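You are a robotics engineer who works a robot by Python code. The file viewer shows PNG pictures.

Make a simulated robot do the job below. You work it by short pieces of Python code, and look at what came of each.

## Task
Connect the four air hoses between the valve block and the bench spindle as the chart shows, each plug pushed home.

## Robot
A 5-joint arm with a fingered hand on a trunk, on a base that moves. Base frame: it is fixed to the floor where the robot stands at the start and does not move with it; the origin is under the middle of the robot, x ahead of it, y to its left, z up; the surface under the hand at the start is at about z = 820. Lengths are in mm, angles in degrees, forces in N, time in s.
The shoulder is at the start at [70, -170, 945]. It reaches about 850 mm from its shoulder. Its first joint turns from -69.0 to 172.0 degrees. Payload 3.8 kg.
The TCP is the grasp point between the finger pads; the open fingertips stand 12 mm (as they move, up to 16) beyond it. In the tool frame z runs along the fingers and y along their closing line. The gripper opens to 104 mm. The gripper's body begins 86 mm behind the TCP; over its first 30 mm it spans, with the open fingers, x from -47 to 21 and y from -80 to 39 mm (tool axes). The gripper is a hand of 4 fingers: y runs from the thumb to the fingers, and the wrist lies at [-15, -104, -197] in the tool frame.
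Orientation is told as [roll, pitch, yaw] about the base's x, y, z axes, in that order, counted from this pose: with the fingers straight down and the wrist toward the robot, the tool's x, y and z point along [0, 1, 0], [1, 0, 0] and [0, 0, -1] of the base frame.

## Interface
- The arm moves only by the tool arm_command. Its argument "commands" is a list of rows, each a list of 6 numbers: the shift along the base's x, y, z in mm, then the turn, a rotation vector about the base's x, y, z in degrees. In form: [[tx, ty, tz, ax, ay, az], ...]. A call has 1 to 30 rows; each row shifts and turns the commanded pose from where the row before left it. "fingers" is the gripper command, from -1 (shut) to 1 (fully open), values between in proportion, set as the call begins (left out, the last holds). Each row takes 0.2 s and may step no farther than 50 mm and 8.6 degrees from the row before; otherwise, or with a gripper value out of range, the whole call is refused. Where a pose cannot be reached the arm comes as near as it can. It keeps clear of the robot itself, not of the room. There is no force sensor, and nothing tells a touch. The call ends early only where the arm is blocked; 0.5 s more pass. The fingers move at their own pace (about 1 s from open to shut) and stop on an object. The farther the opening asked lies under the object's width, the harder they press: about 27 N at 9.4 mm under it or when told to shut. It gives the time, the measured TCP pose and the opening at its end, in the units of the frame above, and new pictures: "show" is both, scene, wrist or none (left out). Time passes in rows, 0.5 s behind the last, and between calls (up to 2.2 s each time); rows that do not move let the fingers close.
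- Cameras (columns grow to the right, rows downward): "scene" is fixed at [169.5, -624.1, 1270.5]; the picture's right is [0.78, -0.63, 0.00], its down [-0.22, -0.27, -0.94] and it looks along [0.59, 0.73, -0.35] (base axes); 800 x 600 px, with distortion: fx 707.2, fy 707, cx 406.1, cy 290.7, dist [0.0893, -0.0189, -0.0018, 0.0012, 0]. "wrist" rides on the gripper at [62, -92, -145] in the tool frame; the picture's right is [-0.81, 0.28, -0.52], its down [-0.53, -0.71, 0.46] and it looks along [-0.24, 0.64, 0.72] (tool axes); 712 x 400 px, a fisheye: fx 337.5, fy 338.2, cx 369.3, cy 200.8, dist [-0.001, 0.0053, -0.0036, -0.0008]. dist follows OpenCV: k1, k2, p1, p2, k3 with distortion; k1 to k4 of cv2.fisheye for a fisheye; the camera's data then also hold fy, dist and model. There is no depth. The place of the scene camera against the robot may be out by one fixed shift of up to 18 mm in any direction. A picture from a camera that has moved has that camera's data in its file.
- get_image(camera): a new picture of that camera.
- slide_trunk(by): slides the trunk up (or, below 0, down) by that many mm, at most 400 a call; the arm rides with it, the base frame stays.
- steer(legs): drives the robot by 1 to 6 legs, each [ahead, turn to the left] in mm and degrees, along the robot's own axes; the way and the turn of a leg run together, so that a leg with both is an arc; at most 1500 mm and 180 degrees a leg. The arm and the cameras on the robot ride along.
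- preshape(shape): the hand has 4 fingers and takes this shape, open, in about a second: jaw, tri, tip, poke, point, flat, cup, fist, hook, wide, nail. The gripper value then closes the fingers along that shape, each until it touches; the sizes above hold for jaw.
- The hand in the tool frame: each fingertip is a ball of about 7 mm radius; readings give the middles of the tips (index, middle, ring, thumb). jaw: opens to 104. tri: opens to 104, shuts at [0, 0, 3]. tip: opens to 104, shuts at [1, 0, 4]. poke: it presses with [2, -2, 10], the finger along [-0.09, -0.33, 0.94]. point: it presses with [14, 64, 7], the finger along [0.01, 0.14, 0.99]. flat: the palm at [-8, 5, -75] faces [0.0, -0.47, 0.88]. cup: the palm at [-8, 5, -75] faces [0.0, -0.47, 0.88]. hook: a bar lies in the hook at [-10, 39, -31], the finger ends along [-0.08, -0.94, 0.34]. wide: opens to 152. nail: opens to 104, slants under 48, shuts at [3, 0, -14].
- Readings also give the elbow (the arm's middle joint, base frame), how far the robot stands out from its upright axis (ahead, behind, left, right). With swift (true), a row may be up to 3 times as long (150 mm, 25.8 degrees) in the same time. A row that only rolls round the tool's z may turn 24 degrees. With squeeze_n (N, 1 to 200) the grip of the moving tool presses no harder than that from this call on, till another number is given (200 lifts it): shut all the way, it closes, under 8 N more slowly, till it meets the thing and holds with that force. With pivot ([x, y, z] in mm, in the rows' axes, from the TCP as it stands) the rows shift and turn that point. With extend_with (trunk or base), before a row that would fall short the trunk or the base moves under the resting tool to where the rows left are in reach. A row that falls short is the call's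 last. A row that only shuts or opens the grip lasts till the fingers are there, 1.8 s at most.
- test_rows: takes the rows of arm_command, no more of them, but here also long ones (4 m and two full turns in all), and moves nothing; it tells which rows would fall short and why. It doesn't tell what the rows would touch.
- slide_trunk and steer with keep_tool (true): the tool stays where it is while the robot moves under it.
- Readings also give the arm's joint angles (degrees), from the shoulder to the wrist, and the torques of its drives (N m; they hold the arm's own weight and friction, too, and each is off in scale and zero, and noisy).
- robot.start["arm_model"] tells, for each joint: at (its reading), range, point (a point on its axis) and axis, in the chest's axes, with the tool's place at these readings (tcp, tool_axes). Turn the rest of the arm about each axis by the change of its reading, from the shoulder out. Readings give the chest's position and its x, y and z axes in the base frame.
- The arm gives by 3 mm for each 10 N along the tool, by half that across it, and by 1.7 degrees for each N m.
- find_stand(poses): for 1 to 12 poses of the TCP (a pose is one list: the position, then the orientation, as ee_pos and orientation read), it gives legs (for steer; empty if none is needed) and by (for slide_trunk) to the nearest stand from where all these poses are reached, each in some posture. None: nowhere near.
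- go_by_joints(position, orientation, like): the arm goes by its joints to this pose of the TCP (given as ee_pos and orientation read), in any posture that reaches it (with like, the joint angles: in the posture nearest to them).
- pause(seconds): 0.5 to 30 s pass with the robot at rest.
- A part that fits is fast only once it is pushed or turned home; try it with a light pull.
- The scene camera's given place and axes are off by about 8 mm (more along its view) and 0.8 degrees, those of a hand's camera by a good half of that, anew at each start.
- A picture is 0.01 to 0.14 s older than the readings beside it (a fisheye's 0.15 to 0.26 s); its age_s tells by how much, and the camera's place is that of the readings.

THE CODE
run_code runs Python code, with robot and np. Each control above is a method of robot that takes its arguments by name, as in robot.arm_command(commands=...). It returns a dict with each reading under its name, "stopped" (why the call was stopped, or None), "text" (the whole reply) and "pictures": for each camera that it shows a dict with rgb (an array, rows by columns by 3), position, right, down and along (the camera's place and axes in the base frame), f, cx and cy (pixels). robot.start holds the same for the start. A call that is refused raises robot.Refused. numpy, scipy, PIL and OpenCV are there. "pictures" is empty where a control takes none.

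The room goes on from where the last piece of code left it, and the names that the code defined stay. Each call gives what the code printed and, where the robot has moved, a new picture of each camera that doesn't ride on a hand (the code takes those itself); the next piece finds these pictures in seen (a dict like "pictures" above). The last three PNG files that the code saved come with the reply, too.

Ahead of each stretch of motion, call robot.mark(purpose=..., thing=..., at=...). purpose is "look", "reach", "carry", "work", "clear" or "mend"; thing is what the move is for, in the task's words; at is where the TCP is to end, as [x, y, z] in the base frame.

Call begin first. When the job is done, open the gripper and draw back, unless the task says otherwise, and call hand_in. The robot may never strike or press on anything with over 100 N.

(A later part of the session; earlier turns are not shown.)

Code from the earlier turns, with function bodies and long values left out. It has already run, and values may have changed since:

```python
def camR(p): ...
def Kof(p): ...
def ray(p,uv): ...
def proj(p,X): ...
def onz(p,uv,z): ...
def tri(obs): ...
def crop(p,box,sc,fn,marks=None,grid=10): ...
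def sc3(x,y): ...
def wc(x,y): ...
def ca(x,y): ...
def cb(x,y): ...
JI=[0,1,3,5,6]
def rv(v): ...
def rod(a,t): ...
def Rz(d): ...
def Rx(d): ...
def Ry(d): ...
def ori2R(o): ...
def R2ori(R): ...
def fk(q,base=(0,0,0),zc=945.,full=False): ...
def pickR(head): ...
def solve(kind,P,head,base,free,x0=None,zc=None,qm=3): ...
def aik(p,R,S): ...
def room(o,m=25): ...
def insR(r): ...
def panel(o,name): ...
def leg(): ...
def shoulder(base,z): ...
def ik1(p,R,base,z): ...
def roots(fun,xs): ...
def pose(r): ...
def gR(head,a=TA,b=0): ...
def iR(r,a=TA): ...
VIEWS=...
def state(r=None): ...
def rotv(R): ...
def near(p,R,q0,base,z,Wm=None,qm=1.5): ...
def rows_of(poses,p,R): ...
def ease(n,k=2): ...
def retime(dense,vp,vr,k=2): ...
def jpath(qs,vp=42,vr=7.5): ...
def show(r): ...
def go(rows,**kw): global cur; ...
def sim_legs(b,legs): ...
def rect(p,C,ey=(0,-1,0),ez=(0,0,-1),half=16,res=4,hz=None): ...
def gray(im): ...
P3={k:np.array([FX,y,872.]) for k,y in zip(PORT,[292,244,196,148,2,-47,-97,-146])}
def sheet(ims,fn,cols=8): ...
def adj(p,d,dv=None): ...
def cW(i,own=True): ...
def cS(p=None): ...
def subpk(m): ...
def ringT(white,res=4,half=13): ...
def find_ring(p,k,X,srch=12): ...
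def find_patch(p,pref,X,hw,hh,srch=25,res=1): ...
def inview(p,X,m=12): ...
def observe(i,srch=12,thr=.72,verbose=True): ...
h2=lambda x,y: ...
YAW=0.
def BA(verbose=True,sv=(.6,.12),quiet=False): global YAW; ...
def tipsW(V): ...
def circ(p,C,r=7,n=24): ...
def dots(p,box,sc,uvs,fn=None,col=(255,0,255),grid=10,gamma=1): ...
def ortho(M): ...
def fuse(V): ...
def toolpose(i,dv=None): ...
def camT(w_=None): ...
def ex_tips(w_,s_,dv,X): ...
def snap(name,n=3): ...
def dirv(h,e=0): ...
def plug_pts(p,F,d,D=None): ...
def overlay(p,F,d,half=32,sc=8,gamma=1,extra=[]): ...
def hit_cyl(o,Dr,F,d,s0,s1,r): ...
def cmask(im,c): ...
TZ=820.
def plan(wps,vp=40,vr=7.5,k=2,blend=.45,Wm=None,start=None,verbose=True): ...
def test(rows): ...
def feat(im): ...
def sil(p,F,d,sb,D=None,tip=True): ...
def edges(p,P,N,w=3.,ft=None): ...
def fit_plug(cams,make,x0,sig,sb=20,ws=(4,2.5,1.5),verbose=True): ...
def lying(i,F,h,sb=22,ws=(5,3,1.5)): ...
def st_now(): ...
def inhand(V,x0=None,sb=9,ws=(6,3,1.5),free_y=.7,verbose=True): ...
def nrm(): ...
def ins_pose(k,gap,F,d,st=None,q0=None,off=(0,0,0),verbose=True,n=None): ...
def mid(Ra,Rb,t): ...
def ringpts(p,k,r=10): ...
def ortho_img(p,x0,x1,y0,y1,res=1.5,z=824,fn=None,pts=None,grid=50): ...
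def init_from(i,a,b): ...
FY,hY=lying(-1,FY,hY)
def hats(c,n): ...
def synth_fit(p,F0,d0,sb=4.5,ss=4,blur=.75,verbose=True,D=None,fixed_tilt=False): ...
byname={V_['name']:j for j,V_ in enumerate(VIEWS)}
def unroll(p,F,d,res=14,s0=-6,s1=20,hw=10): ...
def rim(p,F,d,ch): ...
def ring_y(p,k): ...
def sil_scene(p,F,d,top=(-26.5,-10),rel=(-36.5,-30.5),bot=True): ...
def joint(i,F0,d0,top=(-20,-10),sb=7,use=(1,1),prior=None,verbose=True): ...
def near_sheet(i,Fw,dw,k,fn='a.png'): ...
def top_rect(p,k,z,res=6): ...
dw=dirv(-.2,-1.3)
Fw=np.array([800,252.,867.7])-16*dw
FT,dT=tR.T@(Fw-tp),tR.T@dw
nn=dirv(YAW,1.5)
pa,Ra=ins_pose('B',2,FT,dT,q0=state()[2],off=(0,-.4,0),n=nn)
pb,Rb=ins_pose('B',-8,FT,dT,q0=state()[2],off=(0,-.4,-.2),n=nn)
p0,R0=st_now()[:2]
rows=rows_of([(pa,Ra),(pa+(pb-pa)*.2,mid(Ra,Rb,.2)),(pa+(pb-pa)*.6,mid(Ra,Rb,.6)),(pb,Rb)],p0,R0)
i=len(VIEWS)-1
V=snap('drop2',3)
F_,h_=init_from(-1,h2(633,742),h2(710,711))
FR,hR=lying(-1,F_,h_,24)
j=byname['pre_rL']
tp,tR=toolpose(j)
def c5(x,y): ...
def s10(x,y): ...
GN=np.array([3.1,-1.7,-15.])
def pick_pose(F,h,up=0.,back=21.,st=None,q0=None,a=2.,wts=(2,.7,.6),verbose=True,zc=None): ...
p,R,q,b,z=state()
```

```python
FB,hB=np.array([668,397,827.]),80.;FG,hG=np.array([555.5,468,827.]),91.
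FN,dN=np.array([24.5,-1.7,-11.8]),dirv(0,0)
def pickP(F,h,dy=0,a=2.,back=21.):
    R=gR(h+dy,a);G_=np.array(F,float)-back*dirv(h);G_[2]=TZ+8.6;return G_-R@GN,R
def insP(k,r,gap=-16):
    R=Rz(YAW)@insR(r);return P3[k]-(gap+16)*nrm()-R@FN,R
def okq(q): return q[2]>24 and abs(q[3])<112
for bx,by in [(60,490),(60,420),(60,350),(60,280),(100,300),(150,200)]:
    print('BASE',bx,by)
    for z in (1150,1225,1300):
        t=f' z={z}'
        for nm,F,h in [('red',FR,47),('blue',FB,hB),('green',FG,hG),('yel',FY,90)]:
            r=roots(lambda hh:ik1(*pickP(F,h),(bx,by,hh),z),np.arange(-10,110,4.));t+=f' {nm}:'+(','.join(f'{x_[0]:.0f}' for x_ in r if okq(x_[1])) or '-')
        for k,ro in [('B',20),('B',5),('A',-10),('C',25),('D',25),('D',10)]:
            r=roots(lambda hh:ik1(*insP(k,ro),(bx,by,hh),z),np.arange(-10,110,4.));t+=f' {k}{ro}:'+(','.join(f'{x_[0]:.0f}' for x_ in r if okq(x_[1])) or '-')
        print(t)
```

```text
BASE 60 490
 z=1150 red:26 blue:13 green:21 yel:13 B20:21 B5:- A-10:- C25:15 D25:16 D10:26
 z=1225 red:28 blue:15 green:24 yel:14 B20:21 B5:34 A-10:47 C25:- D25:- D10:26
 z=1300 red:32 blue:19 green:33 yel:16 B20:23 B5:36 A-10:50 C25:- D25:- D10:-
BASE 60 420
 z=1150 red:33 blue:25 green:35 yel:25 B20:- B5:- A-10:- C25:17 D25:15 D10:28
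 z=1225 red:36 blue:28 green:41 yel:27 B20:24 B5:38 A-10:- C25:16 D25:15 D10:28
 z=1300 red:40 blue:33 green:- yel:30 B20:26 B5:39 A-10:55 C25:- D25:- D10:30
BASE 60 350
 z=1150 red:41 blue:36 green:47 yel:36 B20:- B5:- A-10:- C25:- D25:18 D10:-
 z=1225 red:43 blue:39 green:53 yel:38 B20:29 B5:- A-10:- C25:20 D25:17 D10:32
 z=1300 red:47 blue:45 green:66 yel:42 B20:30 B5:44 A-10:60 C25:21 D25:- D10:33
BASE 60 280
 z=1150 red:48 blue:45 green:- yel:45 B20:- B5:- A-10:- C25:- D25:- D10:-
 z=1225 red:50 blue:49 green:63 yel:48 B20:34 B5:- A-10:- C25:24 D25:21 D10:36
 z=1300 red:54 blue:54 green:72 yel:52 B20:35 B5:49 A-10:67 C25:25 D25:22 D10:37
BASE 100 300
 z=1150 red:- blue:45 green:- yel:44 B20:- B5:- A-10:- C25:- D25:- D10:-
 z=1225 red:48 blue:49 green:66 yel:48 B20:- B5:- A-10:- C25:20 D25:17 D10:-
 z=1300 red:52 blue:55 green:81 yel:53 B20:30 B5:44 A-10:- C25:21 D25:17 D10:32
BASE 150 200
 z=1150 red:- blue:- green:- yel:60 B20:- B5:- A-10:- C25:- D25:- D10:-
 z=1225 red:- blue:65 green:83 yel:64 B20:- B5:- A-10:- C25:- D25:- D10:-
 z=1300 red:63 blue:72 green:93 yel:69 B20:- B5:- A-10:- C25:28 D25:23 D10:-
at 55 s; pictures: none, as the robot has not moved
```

```python
jobs=[('red',FR,47,'B',(-10,25)),('blue',FB,hB,'A',(-25,-7)),('green',FG,hG,'C',(4,30)),('yel',FY,90,'D',(4,30))]
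for bx,by in [(60,490),(60,400),(60,300),(60,220),(30,300),(30,200),(100,200),(100,130)]:
    t=f'{bx},{by}'
    for nm,F,h,k,(r0,r1) in jobs:
        best=None
        for z in (1200,1240,1280,1320,1360):
            for hh in range(10,100,4):
                ri=roots(lambda ro:ik1(*insP(k,ro),(bx,by,hh),z),np.arange(-30,37,11.));ri=[x_ for x_ in ri if okq(x_[1]) and r0<=x_[0]<=r1]
                if not ri: continue
                r2=roots(lambda ro:ik1(*insP(k,ro,40),(bx,by,hh),z),np.arange(-41,37,11.));r2=[x_ for x_ in r2 if okq(x_[1])]
                if not r2: continue
                rp=roots(lambda dy:ik1(*pickP(F,h,dy),(bx,by,hh),z),np.arange(-30,31,10.));rp=[x_ for x_ in rp if okq(x_[1])]
                if rp and (best is None or abs(rp[0][0])<abs(best[0])): best=(rp[0][0],hh,z,ri[0][0])
        t+=f' | {nm} '+('dy%.0f h%d z%d r%.0f'%best if best else '-')
    print(t)
```

```text
60,490 | red dy-1 h34 z1320 r9 | blue - | green dy-1 h30 z1280 r9 | yel dy-9 h22 z1200 r16
60,400 | red dy4 h42 z1320 r4 | blue - | green dy13 h34 z1280 r8 | yel dy1 h34 z1320 r8
60,300 | red dy13 h50 z1320 r3 | blue - | green dy27 h38 z1320 r12 | yel dy9 h42 z1320 r4
60,220 | red - | blue - | green - | yel dy17 h46 z1320 r6
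30,300 | red dy-2 h54 z1320 r5 | blue - | green dy17 h50 z1320 r5 | yel dy3 h46 z1320 r6
30,200 | red - | blue - | green - | yel dy11 h54 z1320 r4
100,200 | red - | blue - | green - | yel dy24 h46 z1360 r5
100,130 | red - | blue - | green - | yel -
at 55 s; pictures: none, as the robot has not moved
```

```python
robot.mark(purpose='mend',thing='red hose plug that fell',at=[735,312,900])
p0,R0=st_now()[:2];Rd=gR(47,2)
rows=plan([(p0+[-32,2,6],R0),([722,305,915],mid(R0,Rd,.75))],vp=30,vr=7,start=st_now());go(rows,fingers=0.)
cur=robot.steer(legs=[[-58,28]],keep_tool=True);show(cur);print(cur['text'][-300:])
```

```text
rows 10 max err [ 0.05 12.97] end err [ 0.05 12.97] q end [ 28.24  10.98  90.03 -97.99  55.7 ] qmin [  28.24   10.98   36.1  -102.34   55.7 ] qmax [ 53.2   14.08  90.03 -91.    88.53]
t 57.2 stop None p [719.9, 303.9, 916.9] o [11.4, 16.9, -49.6] w 51.9 
 tips [[8.6, 33.2, 3.8], [-9.0, 33.1, 4.9], [-24.9, -6.2, -56.2], [-0.6, -33.9, 2.4]] 
 q [ 28.4  11.1  89.9 -98.5  55.8] tau [12.46  3.13  5.43  0.21 -0.11] chest [116.6, 502.7, 1298.4] base [115.1, 505.8, 4.6]
t 58.3 stop None p [721.4, 305.3, 915.7] o [11.2, 16.7, -49.7] w 51.9 
 tips [[8.6, 33.2, 3.8], [-9.0, 33.1, 4.9], [-24.9, -6.2, -56.2], [-0.6, -33.9, 2.4]] 
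 q [ 28.4  11.5  89.7 -98.4  56.3] tau [11.74  4.22  5.84  0.37 -0.16] chest [114.9, 502.7, 1298.4] base [116.4, 501.4, 5.1]
w: [389.6, 291.9, 1017.8]
trunk travel left (down, up): [-751.0, 189.0]
robot x, y, heading: [116.4, 501.4, 5.1]
stands out: [634.0, 272.0, 309.0, 330.0]
chest position: [114.9, 502.7, 1298.4]
chest axes: [[0.9961, 0.0887, 0.0001], [-0.0887, 0.9961, 0.0002], [-0.0001, -0.0002, 1.0]]
cut short: leg 1
at 58 s; pictures: scene
```

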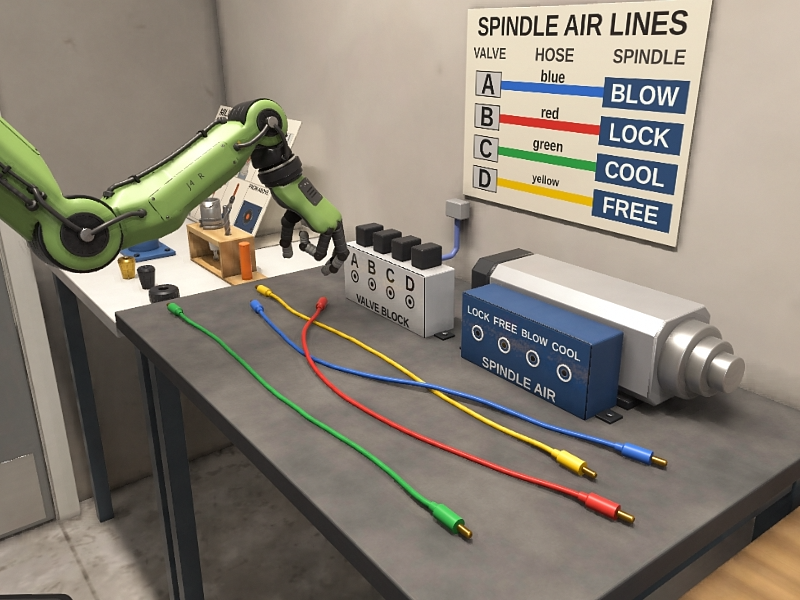

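```python
p,R,q,b,z=state();bn=sim_legs(b,[[-57,27.5]])[-1];print(bn)
stn=(p,R,q,tuple(bn),z)
pp,RR=pick_pose(FR,47,0,st=stn,q0=[20,35,70,-60,60])
pu,Ru=pick_pose(FR+[-25,70,0],47,105,st=stn,q0=[20,35,70,-60,60]);qn=pick_pose.q
print('before the turn the hand is at',fk(qn,b,z)[0])
tr=sim_legs(b,[[-57,27.5]]);print(np.array([fk(qn,t_,z)[0] for t_ in tr[::10]]))
rows=jpath([qn],vp=40);test(rows)
```

```text
[ 61.47 484.47  32.59]
pick pose [745.63 310.53 813.49] pos err 0.0 rot err (roll,tilt,yaw) [ 0.05  0.18 -0.18] q [ 11.82  35.03  76.17 -75.4   72.62]
pick pose [720.96 380.92 918.41] pos err 0.01 rot err (roll,tilt,yaw) [ 0.44  1.95 -2.03] q [ 14.7   33.78  98.33 -97.7   70.58]
before the turn the hand is at [652.06 106.33 918.41]
[[654.71 111.4  918.41]
 [678.44 163.39 918.41]
 [697.08 217.41 918.41]
 [710.45 272.97 918.41]
 [718.44 329.55 918.41]]
every row is in reach
fingertips at the last pose, as now bent (base frame): [[673.0, 79.0, 915.0], [656.0, 72.0, 914.0], [623.0, 102.0, 973.0], [640.0, 138.0, 916.0]]
at 58 s; pictures: scene
```

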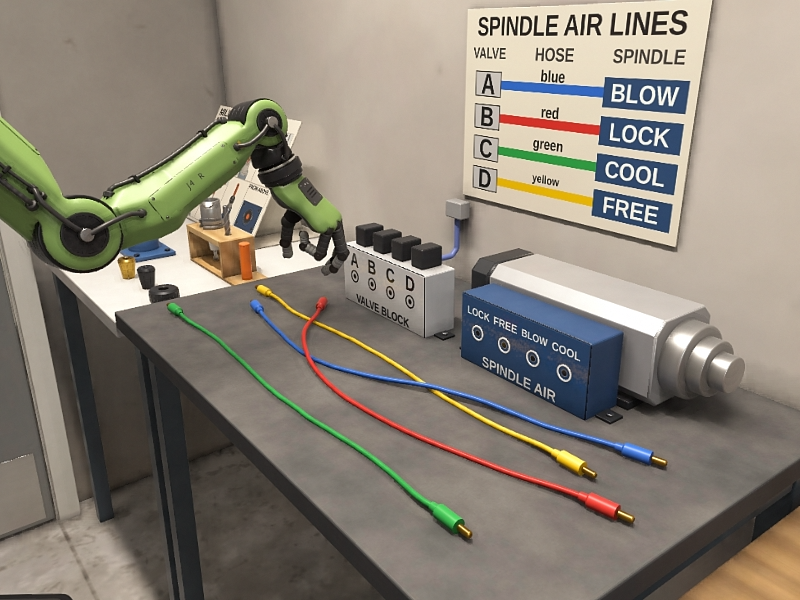

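```python
go(rows)
cur=robot.steer(legs=[[-57,27.5]]);show(cur)
cur=robot.preshape(shape='nail')
pu,Ru=pick_pose(FR,47,32,back=22)
p0,R0=state()[:2]
rows=plan([(pu+[-10,12,30],Ru),(pu,Ru)],vp=18,vr=4,k=2);go(rows,fingers=-1+2*25/104)
V=snap('pre_rL2');i=len(VIEWS)-1;observe(i,5)
FR,hR=lying(-1,FR,47,14)
dots(cW(-1),(0,0,712,400),2,[plug_pts(cW(-1),FR,dirv(hR))]+[circ(cW(-1),t) for t in tipsW(V)[[0,3]]],'a.png',grid=20)
```

```text
t 60.3 stop None p [651.1, 106.9, 919.0] o [4.2, 0.4, -68.2] w 51.9 
 tips [[8.6, 33.2, 3.8], [-9.0, 33.1, 4.9], [-24.9, -6.2, -56.2], [-0.6, -33.9, 2.4]] 
 q [ 14.5  33.7  98.8 -97.6  70.7] tau [ 8.4   9.56  5.05  0.11 -0.14] chest [114.8, 502.5, 1298.4] base [116.4, 501.4, 5.1]
t 62.5 stop None p [718.4, 381.8, 918.8] o [4.0, 0.4, -40.6] w 51.9 
 tips [[8.6, 33.2, 3.8], [-9.0, 33.1, 4.9], [-24.9, -6.2, -56.2], [-0.6, -33.9, 2.4]] 
 q [ 14.4  33.7  98.8 -97.7  70.6] tau [ 9.15  8.71  5.36  0.1  -0.14] chest [59.1, 485.2, 1298.3] base [60.2, 479.7, 33.1]
pick pose [744.55 309.34 845.61] pos err 0.01 rot err (roll,tilt,yaw) [-0.43 -1.95  1.77] q [ 13.47  36.46  79.9  -83.11  72.  ]
rows 9 max err [0.   0.41] end err [0.   0.23] q end [ 13.55  36.24  80.11 -83.33  71.97] qmin [ 13.25  33.7   80.11 -97.7   70.6 ] qmax [ 14.5   36.64  98.8  -83.33  72.11]
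t 65.7 stop None p [745.1, 310.5, 845.2] o [-0.2, -0.1, -44.7] w 24.6 
 tips [[2.2, 17.9, -13.9], [-9.3, -4.4, -48.0], [-25.7, -7.3, -57.6], [2.0, -20.9, -14.9]] 
 q [ 13.7  36.2  79.7 -83.3  71.8] tau [ 8.12 10.95  5.4   0.15 -0.14] chest [59.4, 485.2, 1298.3] base [60.2, 479.7, 33.1]
21 ['A:0.94']
fit [759.89 329.    49.11] rms px 0.345
at 66 s; pictures: scene, a.png
```

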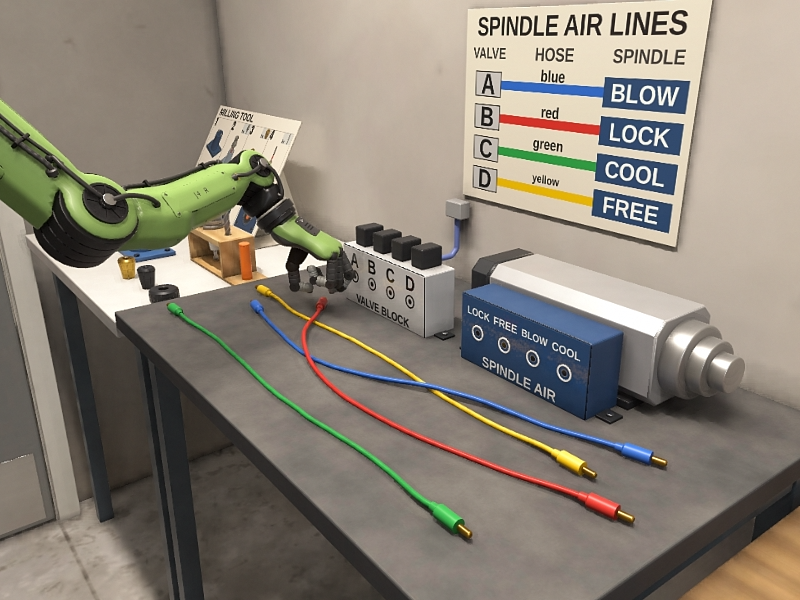

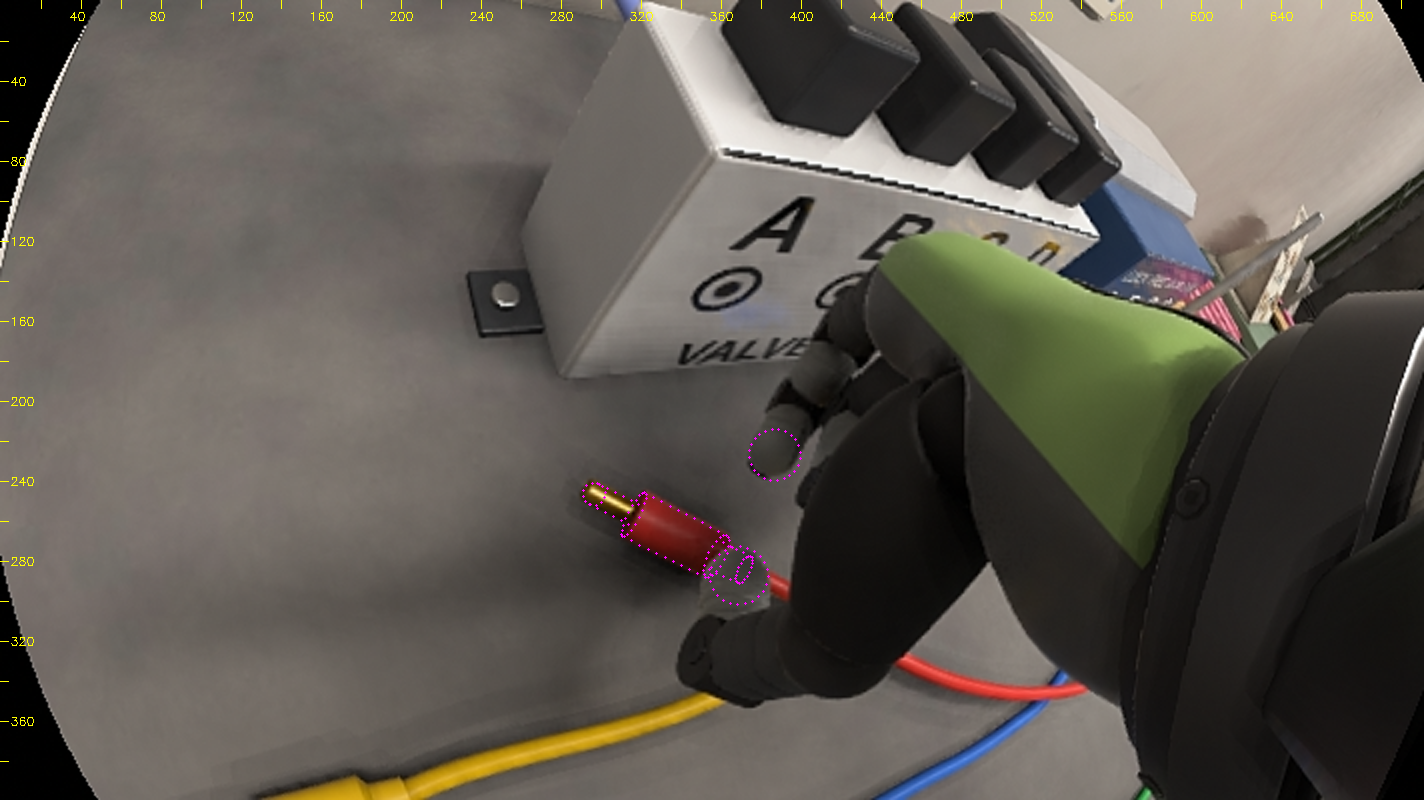

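```python
GN=np.array([2.1,-1.5,-14.4])
side=np.cross([0,0,-1.],dirv(47.5))
pp,RR=pick_pose(FR+2*side,47.5,-.5,back=21,st=st_now(),a=1)
rows=plan([(pp,RR)],vp=11,k=1,start=st_now());go(rows)
V=snap('at_rL2',1);a=overlay(cW(-1),FR,dirv(hR),60,6);print(tipsW(V)[[0,3]])
go([[0]*6]*2,fingers=-1,squeeze_n=5)
V=snap('shut_rL2',1);print(tipsW(V)[[0,3]]);b=overlay(cW(-1),FR,dirv(hR),60,6)
u=proj(cS(),FR)
sheet([a,b],'a.png',2);sheet([dots(cS(V_['s']),(u[0]-45,u[1]-40,u[0]+35,u[1]+25),9,[circ(cS(),t) for t in tipsW(V_)[[0,3]]],gamma=.7) for V_ in VIEWS[-2:]],'b.png',2)
```

```text
pick pose [747.08 309.86 813.65] pos err 0.0 rot err (roll,tilt,yaw) [ 0.08  0.31 -0.3 ] q [ 12.68  35.11  74.9  -75.24  71.23]
rows 4 max err [0.  0.1] end err [0.  0.1] q end [ 12.61  35.02  75.13 -75.39  71.27] qmin [ 12.61  35.02  75.13 -83.3   71.27] qmax [ 13.7   36.2   79.7  -75.39  71.8 ]
t 67.0 stop None p [746.5, 311.2, 814.7] o [1.3, 0.2, -42.2] w 25.5 
 tips [[1.6, 20.9, -14.2], [-9.6, -4.2, -47.2], [-25.2, -7.1, -54.9], [1.9, -19.7, -15.6]] 
 q [ 12.7  35.   75.4 -75.7  71.3] tau [ 8.85 10.54  4.95  0.2  -0.16] chest [59.2, 485.1, 1298.3] base [60.2, 479.7, 33.1]
[[762.76 297.74 828.76]
 [732.87 325.21 830.3 ]]
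t 68.5 stop None p [746.1, 310.9, 814.7] o [1.3, 0.1, -42.2] w 9.9 
 tips [[4.0, 11.4, -13.5], [-9.4, -4.4, -52.8], [-25.7, -6.2, -61.1], [3.1, -14.3, -15.4]] 
 q [ 12.6  35.1  75.5 -75.7  71.4] tau [ 8.21 10.72  5.31  0.12 -0.12] chest [59.1, 485.2, 1298.3] base [60.2, 479.7, 33.1]
[[756.93 305.61 828.22]
 [737.27 322.17 830.14]]
at 68 s; pictures: scene, a.png, b.png
```

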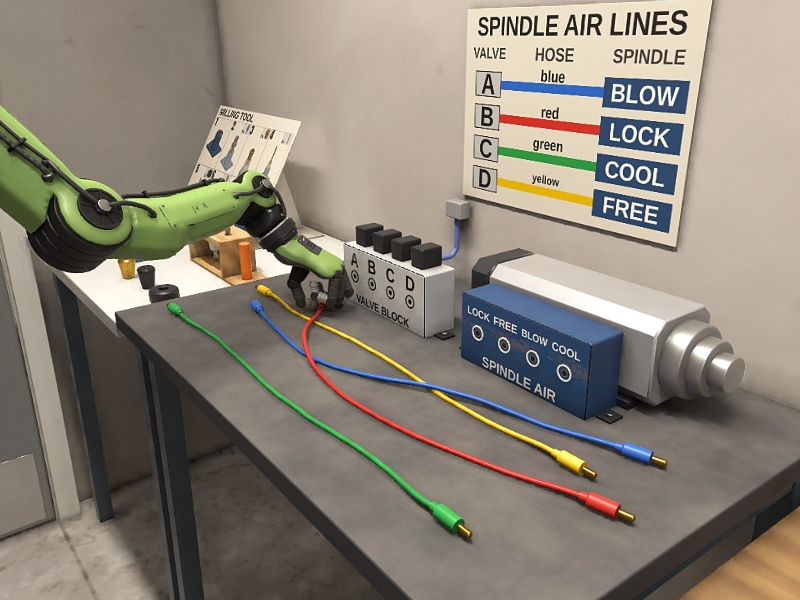

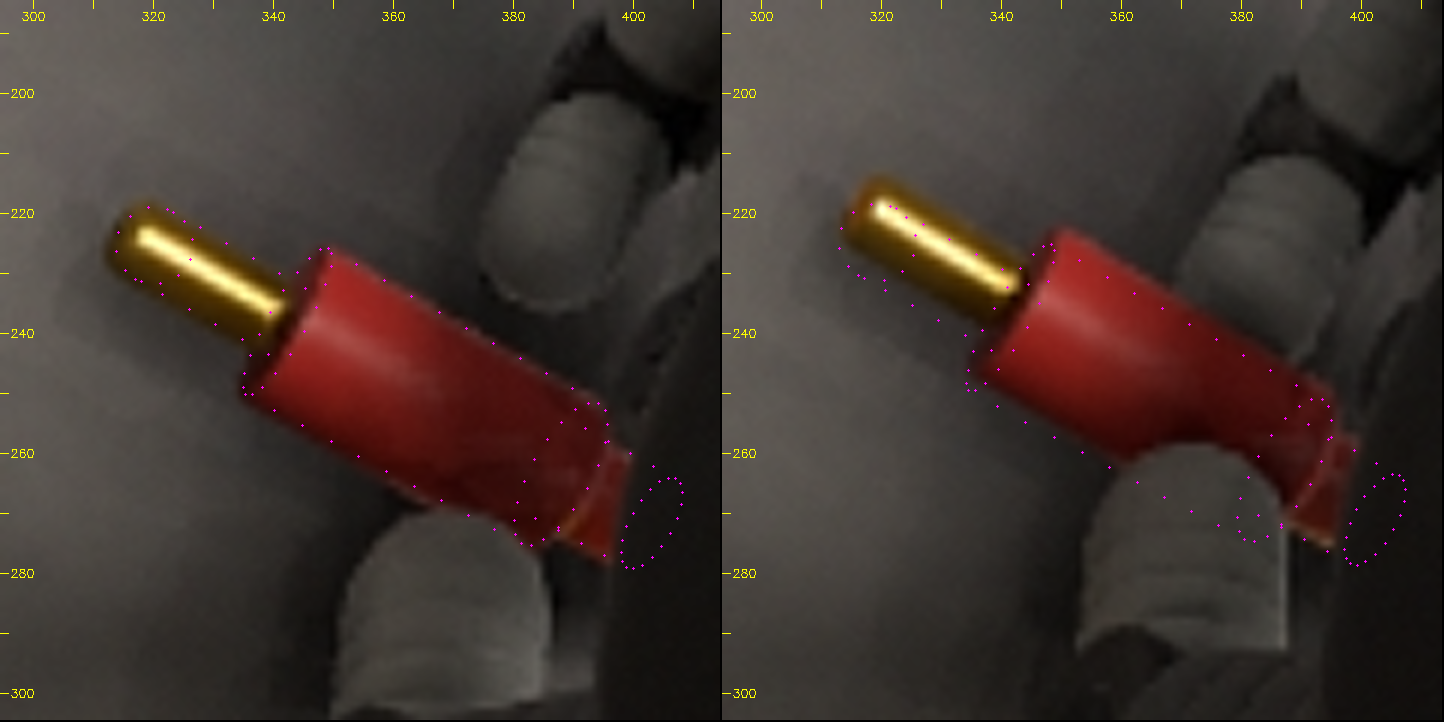

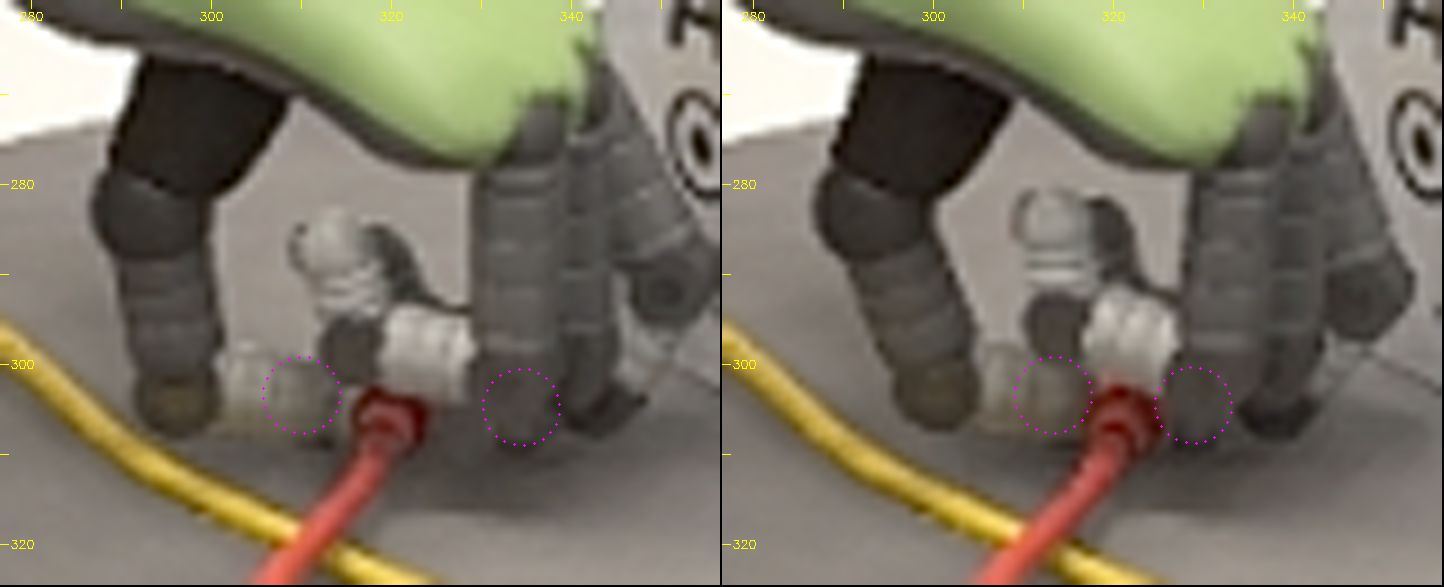

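```python
robot.mark(purpose='carry',thing='red hose plug to valve port B',at=[725,250,858])
def inhand(V,x0=None,sb=12,ws=(6,3,1.5),free_y=.6,verbose=True):
    p=dict(camT(),rgb=V['p']['rgb']);T=np.array(V['r']['fingertips']);ym=(T[0,1]+T[3,1])/2+.2;xm=(T[0,0]+T[3,0])/2
    mk=lambda y:(np.array([y[0],y[1],y[2]])+(y[0]-xm)*np.array([0,np.tan(np.radians(y[3])),np.tan(np.radians(y[4]))]),dirv(y[3],y[4]))
    x0=np.array([23.5,ym,-12.5,0,0.]) if x0 is None else np.array(x0,float);x0[1]=ym
    x=fit_plug([(p,1)],mk,x0,np.array([5,free_y,5,3,6.]),sb,ws,verbose);F,d=mk(x)
    return x,F,d,p
x,F,d,p=inhand(V);ims=[overlay(p,F,d,55,5)];print('rim',np.array(rim(p,F,d,0)))
go([[0,0,5,0,0,0],[-1,-1,8,0,0,0],[-3,-2,8,0,0,0],[-3,-2,6,0,0,0]])
V=snap('lift_rL2',1);x,F,d,p=inhand(V,x);ims.append(overlay(p,F,d,55,5));print('rim',np.array(rim(p,F,d,0)))
tp,tR=toolpose(-1);u=proj(cS(),tp+tR@F)
ims.append(dots(cS(V['s']),(u[0]-35,u[1]-25,u[0]+25,u[1]+30),10,[circ(cS(),t) for t in tipsW(V)[[0,3]]]+[plug_pts(cS(),tp+tR@F,tR@d)],gamma=.7))
sheet(ims,'a.png',3)
```

```text
fit [ 23.12  -1.54 -13.87   3.23   6.11] rms px 0.395
rim [9.56 0.35 6.48 0.05]
t 69.3 stop None p [746.1, 312.1, 826.8] o [1.3, -0.5, -42.3] w 9.5 
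 tips [[4.0, 11.4, -13.5], [-9.3, -3.4, -55.6], [-24.8, -6.3, -64.3], [3.1, -14.3, -15.4]] 
 q [ 12.2  35.7  77.9 -77.7  71.6] tau [ 8.   11.41  5.24  0.06 -0.09] chest [59.1, 485.1, 1298.3] base [60.2, 479.7, 33.1]
fit [ 23.46  -1.55 -13.4    5.94   9.13] rms px 0.3
rim [10.91 -0.25  2.22  0.15]
at 69 s; pictures: scene, a.png
```

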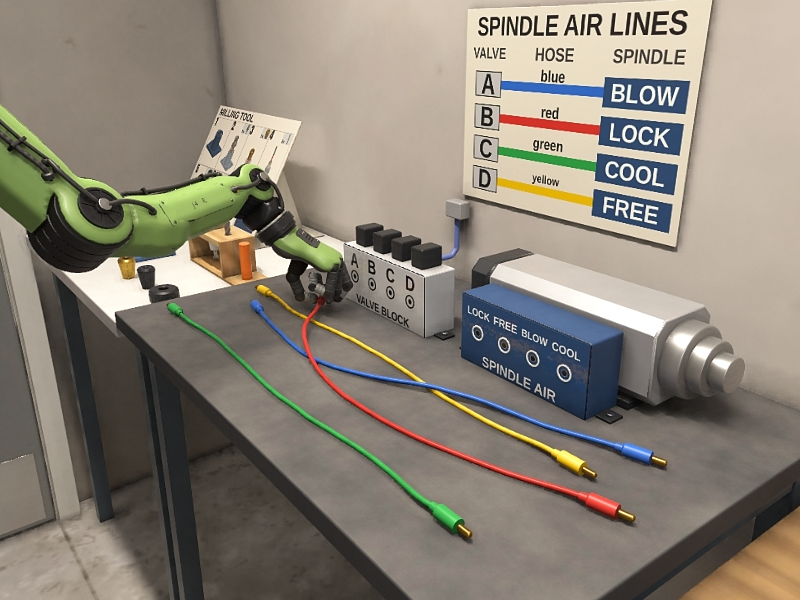

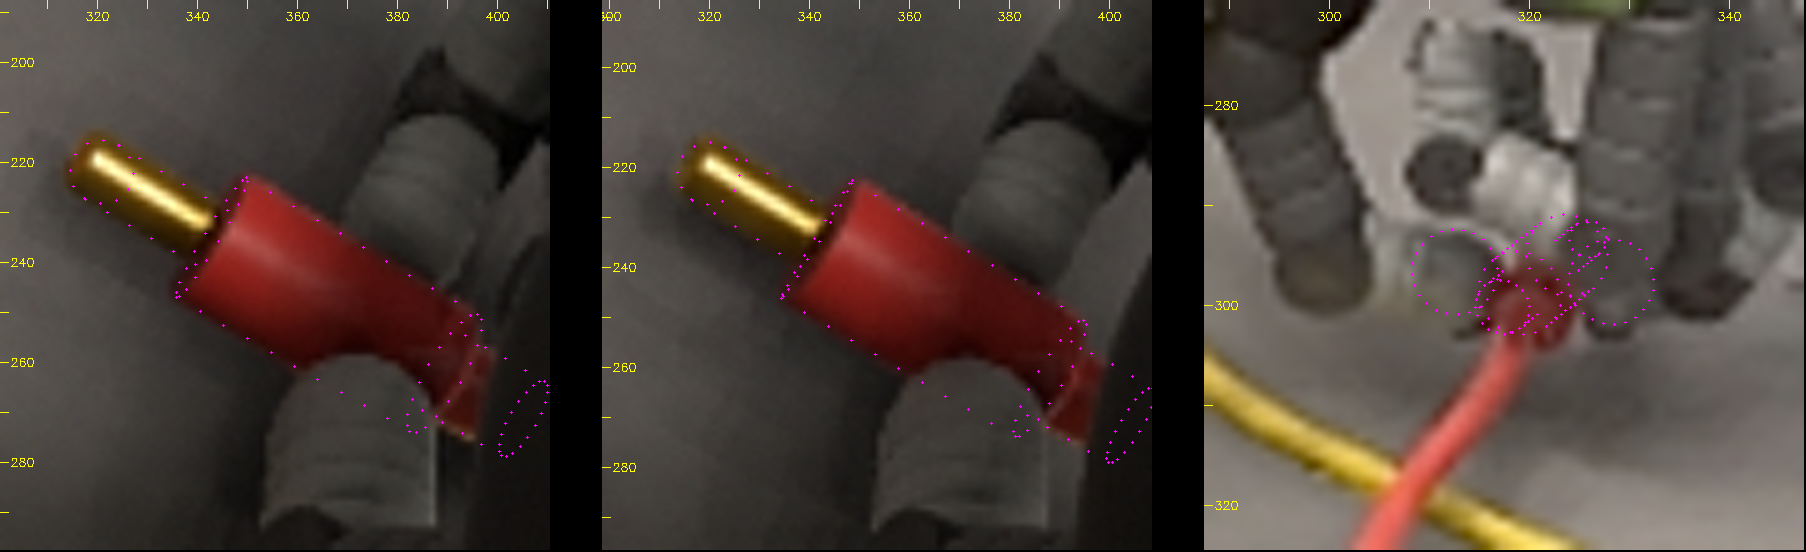

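```python
print(cur['text'][-200:])
KN={'stopped','text','pictures','time_s','ee_pos','orientation','width','shape','fingertips','joint angles','joint torques','elbow','trunk travel left (down, up)','robot x, y, heading','stands out','chest position','chest axes'}
def show(r):
    print('t',r['time_s'],'stop',r['stopped'],'p',r['ee_pos'],'o',r['orientation'],'w',r['width'],'tips',[r['fingertips'][0],r['fingertips'][3]],'\n q',np.array(r['joint angles'])[JI],'tau',np.array(r['joint torques'])[JI],'chest',r['chest position'],'base',r['robot x, y, heading'])
    extra=[l for l in r['text'].split('\n') if l.split(':')[0] not in KN]
    if extra: print(' NOTE',extra)
FT,dT=np.array([23.6,-1.3,-13.]),dirv(0,0)
p3,R3=ins_pose('B',45,FT,dT,q0=state()[2]);ins_pose('B',-16,FT,dT,q0=state()[2])
p0,R0=st_now()[:2]
rows=plan([([728,298,852],mid(R0,R3,.3)),(p3,R3)],vp=18,vr=6,start=st_now());go(rows,squeeze_n=10)
V=snap('so_B2',1);V=snap('so_B2',1);V=snap('so_B2',4);i=len(VIEWS)-1;tp,tR=toolpose(i)
dots(cW(i),(0,0,712,400),2,[plug_pts(cW(i),tp+tR@FT,tR@dT)]+[ringpts(cW(i),k) for k in 'ABCD'],'a.png',grid=20)
near_sheet(i,tp+tR@FT,tR@dT,'B','b.png')
```

```text
x, y, heading: [60.2, 479.7, 33.1]
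stands out: [529.0, 272.0, 309.0, 570.0]
chest position: [59.1, 485.1, 1298.3]
chest axes: [[0.8413, 0.5406, 0.0002], [-0.5406, 0.8413, 0.0002], [0.0, -0.0003, 1.0]]
ins B 45 [720.51 251.43 856.  ] err 0.0 q [  22.65   37.71   66.65 -104.5   104.28] roll 1.4
ins B -16 [781.53 251.85 855.98] err 0.0 q [ 39.88  37.24  39.85 -89.98  97.06] roll 9.1
rows 11 max err [0.   0.67] end err [0. 0.] q end [  22.65   37.71   66.65 -104.5   104.28] qmin [  12.2    35.7    66.65 -104.5    71.6 ] qmax [ 22.65  37.71  81.47 -77.7  104.28]
t 71.7 stop None p [719.1, 251.7, 855.9] o [-0.2, 1.4, -91.2] w 7.8 tips [[2.4, 9.7, -12.5], [1.6, -14.0, -14.9]] 
 q [  22.6   37.6   66.7 -104.7  104.2] tau [ 9.62 11.27  5.01 -0.4  -0.09] chest [59.5, 485.2, 1298.3] base [60.2, 479.7, 33.1]
 NOTE ["joints allow a turn about the tool's z of: [0.0, 0.0]"]
at 72 s; pictures: scene, a.png, b.png
```

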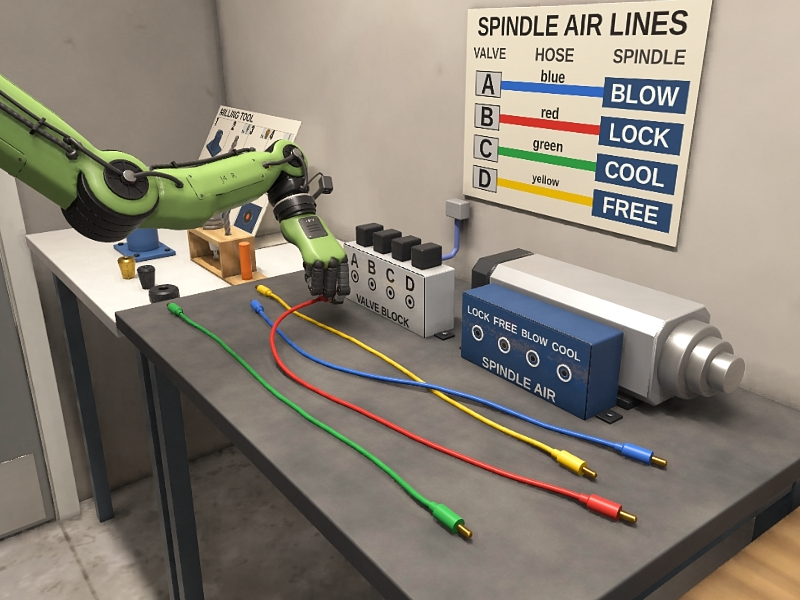

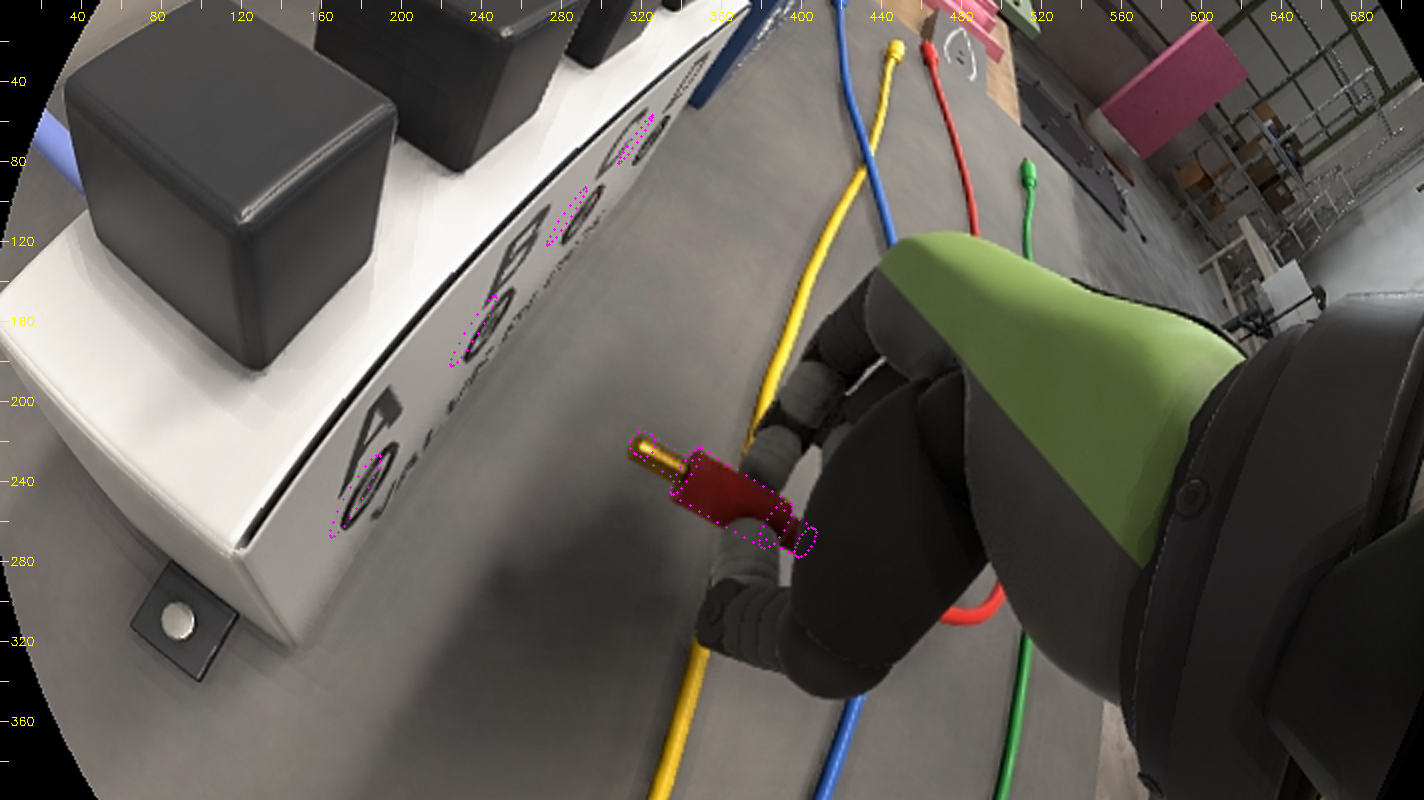

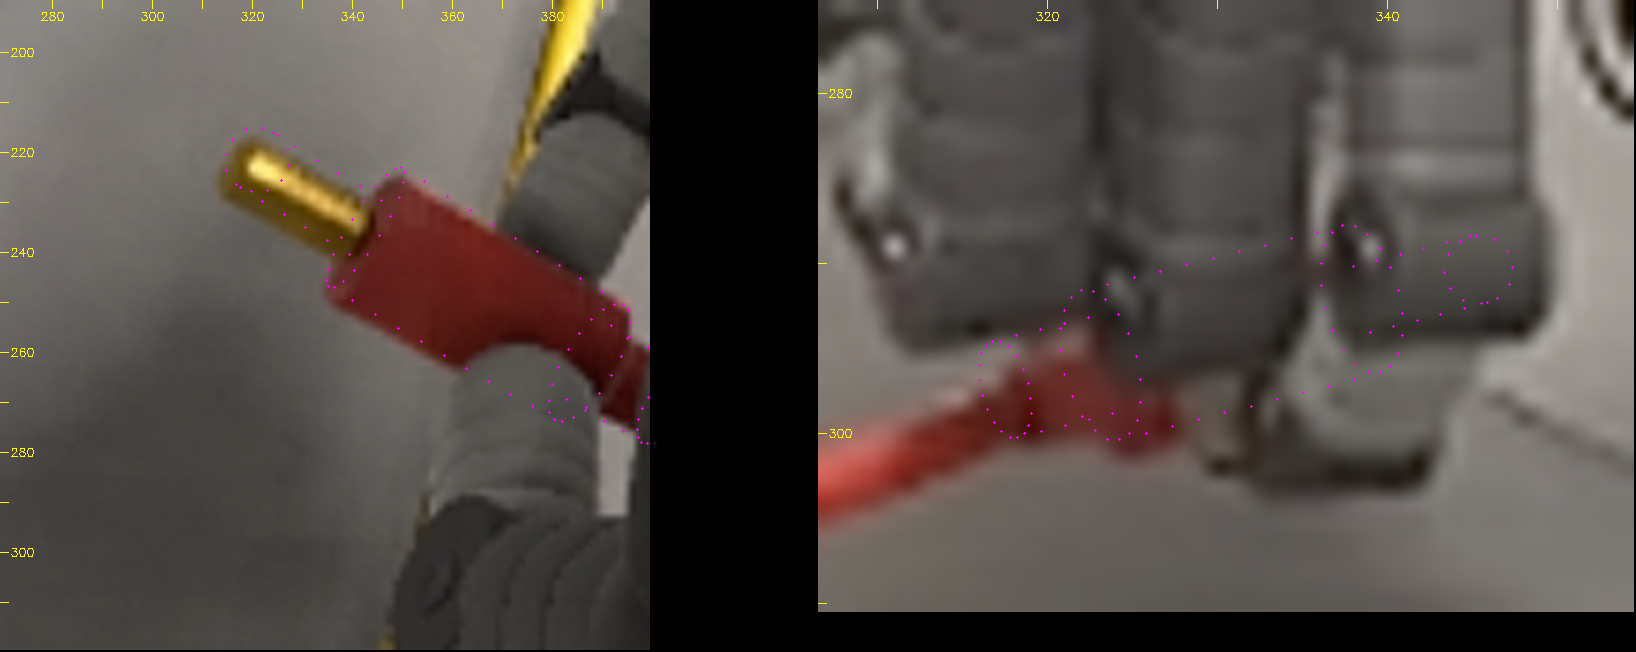

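```python
print(V['raw']['age_s']);del VIEWS[-3:]
cur=robot.pause(seconds=.5);show(cur)
V=snap('so_B2',5);i=len(VIEWS)-1;tp,tR=toolpose(i);print(V['raw']['age_s'],tp,R2ori(tR))
sheet([rect(cW(i),P3[k],half=18,res=8) for k in 'ABCD'],'c.png',4)
x,F,d,p=inhand(V,[23.6,-1.5,-12,-2,0]);print(F,d,'rim',np.array(rim(p,F,d,0)))
near_sheet(i,tp+tR@F,tR@d,'B','b.png')
sheet([dots(cW(i),(150,70,420,330),3,[plug_pts(p,F,d)]+[ringpts(cW(i),k) for k in 'ABCD']),(255*(unroll(p,F,d,28)[0]/255.)**.6).astype(np.uint8)],'a.png',2)
```

```text
0.186
t 72.2 stop None p [719.1, 251.8, 856.0] o [-0.3, 1.5, -91.2] w 7.8 tips [[2.4, 9.7, -12.5], [1.6, -14.0, -14.9]] 
 q [  22.6   37.6   66.9 -104.7  104.1] tau [ 9.13 11.78  4.94 -0.28 -0.14] chest [59.4, 485.1, 1298.3] base [60.2, 479.7, 33.1]
0.194 [718.75 252.49 856.03] [ -0.26   1.49 -91.15]
fit [ 23.13  -1.8  -13.07  -2.25   0.04] rms px 0.19
[ 23.13  -2.63 -13.06] [ 1.   -0.04  0.  ] rim [ 0.42 -0.44 14.74  0.51]
at 72 s; pictures: scene, c.png, b.png, a.png
```

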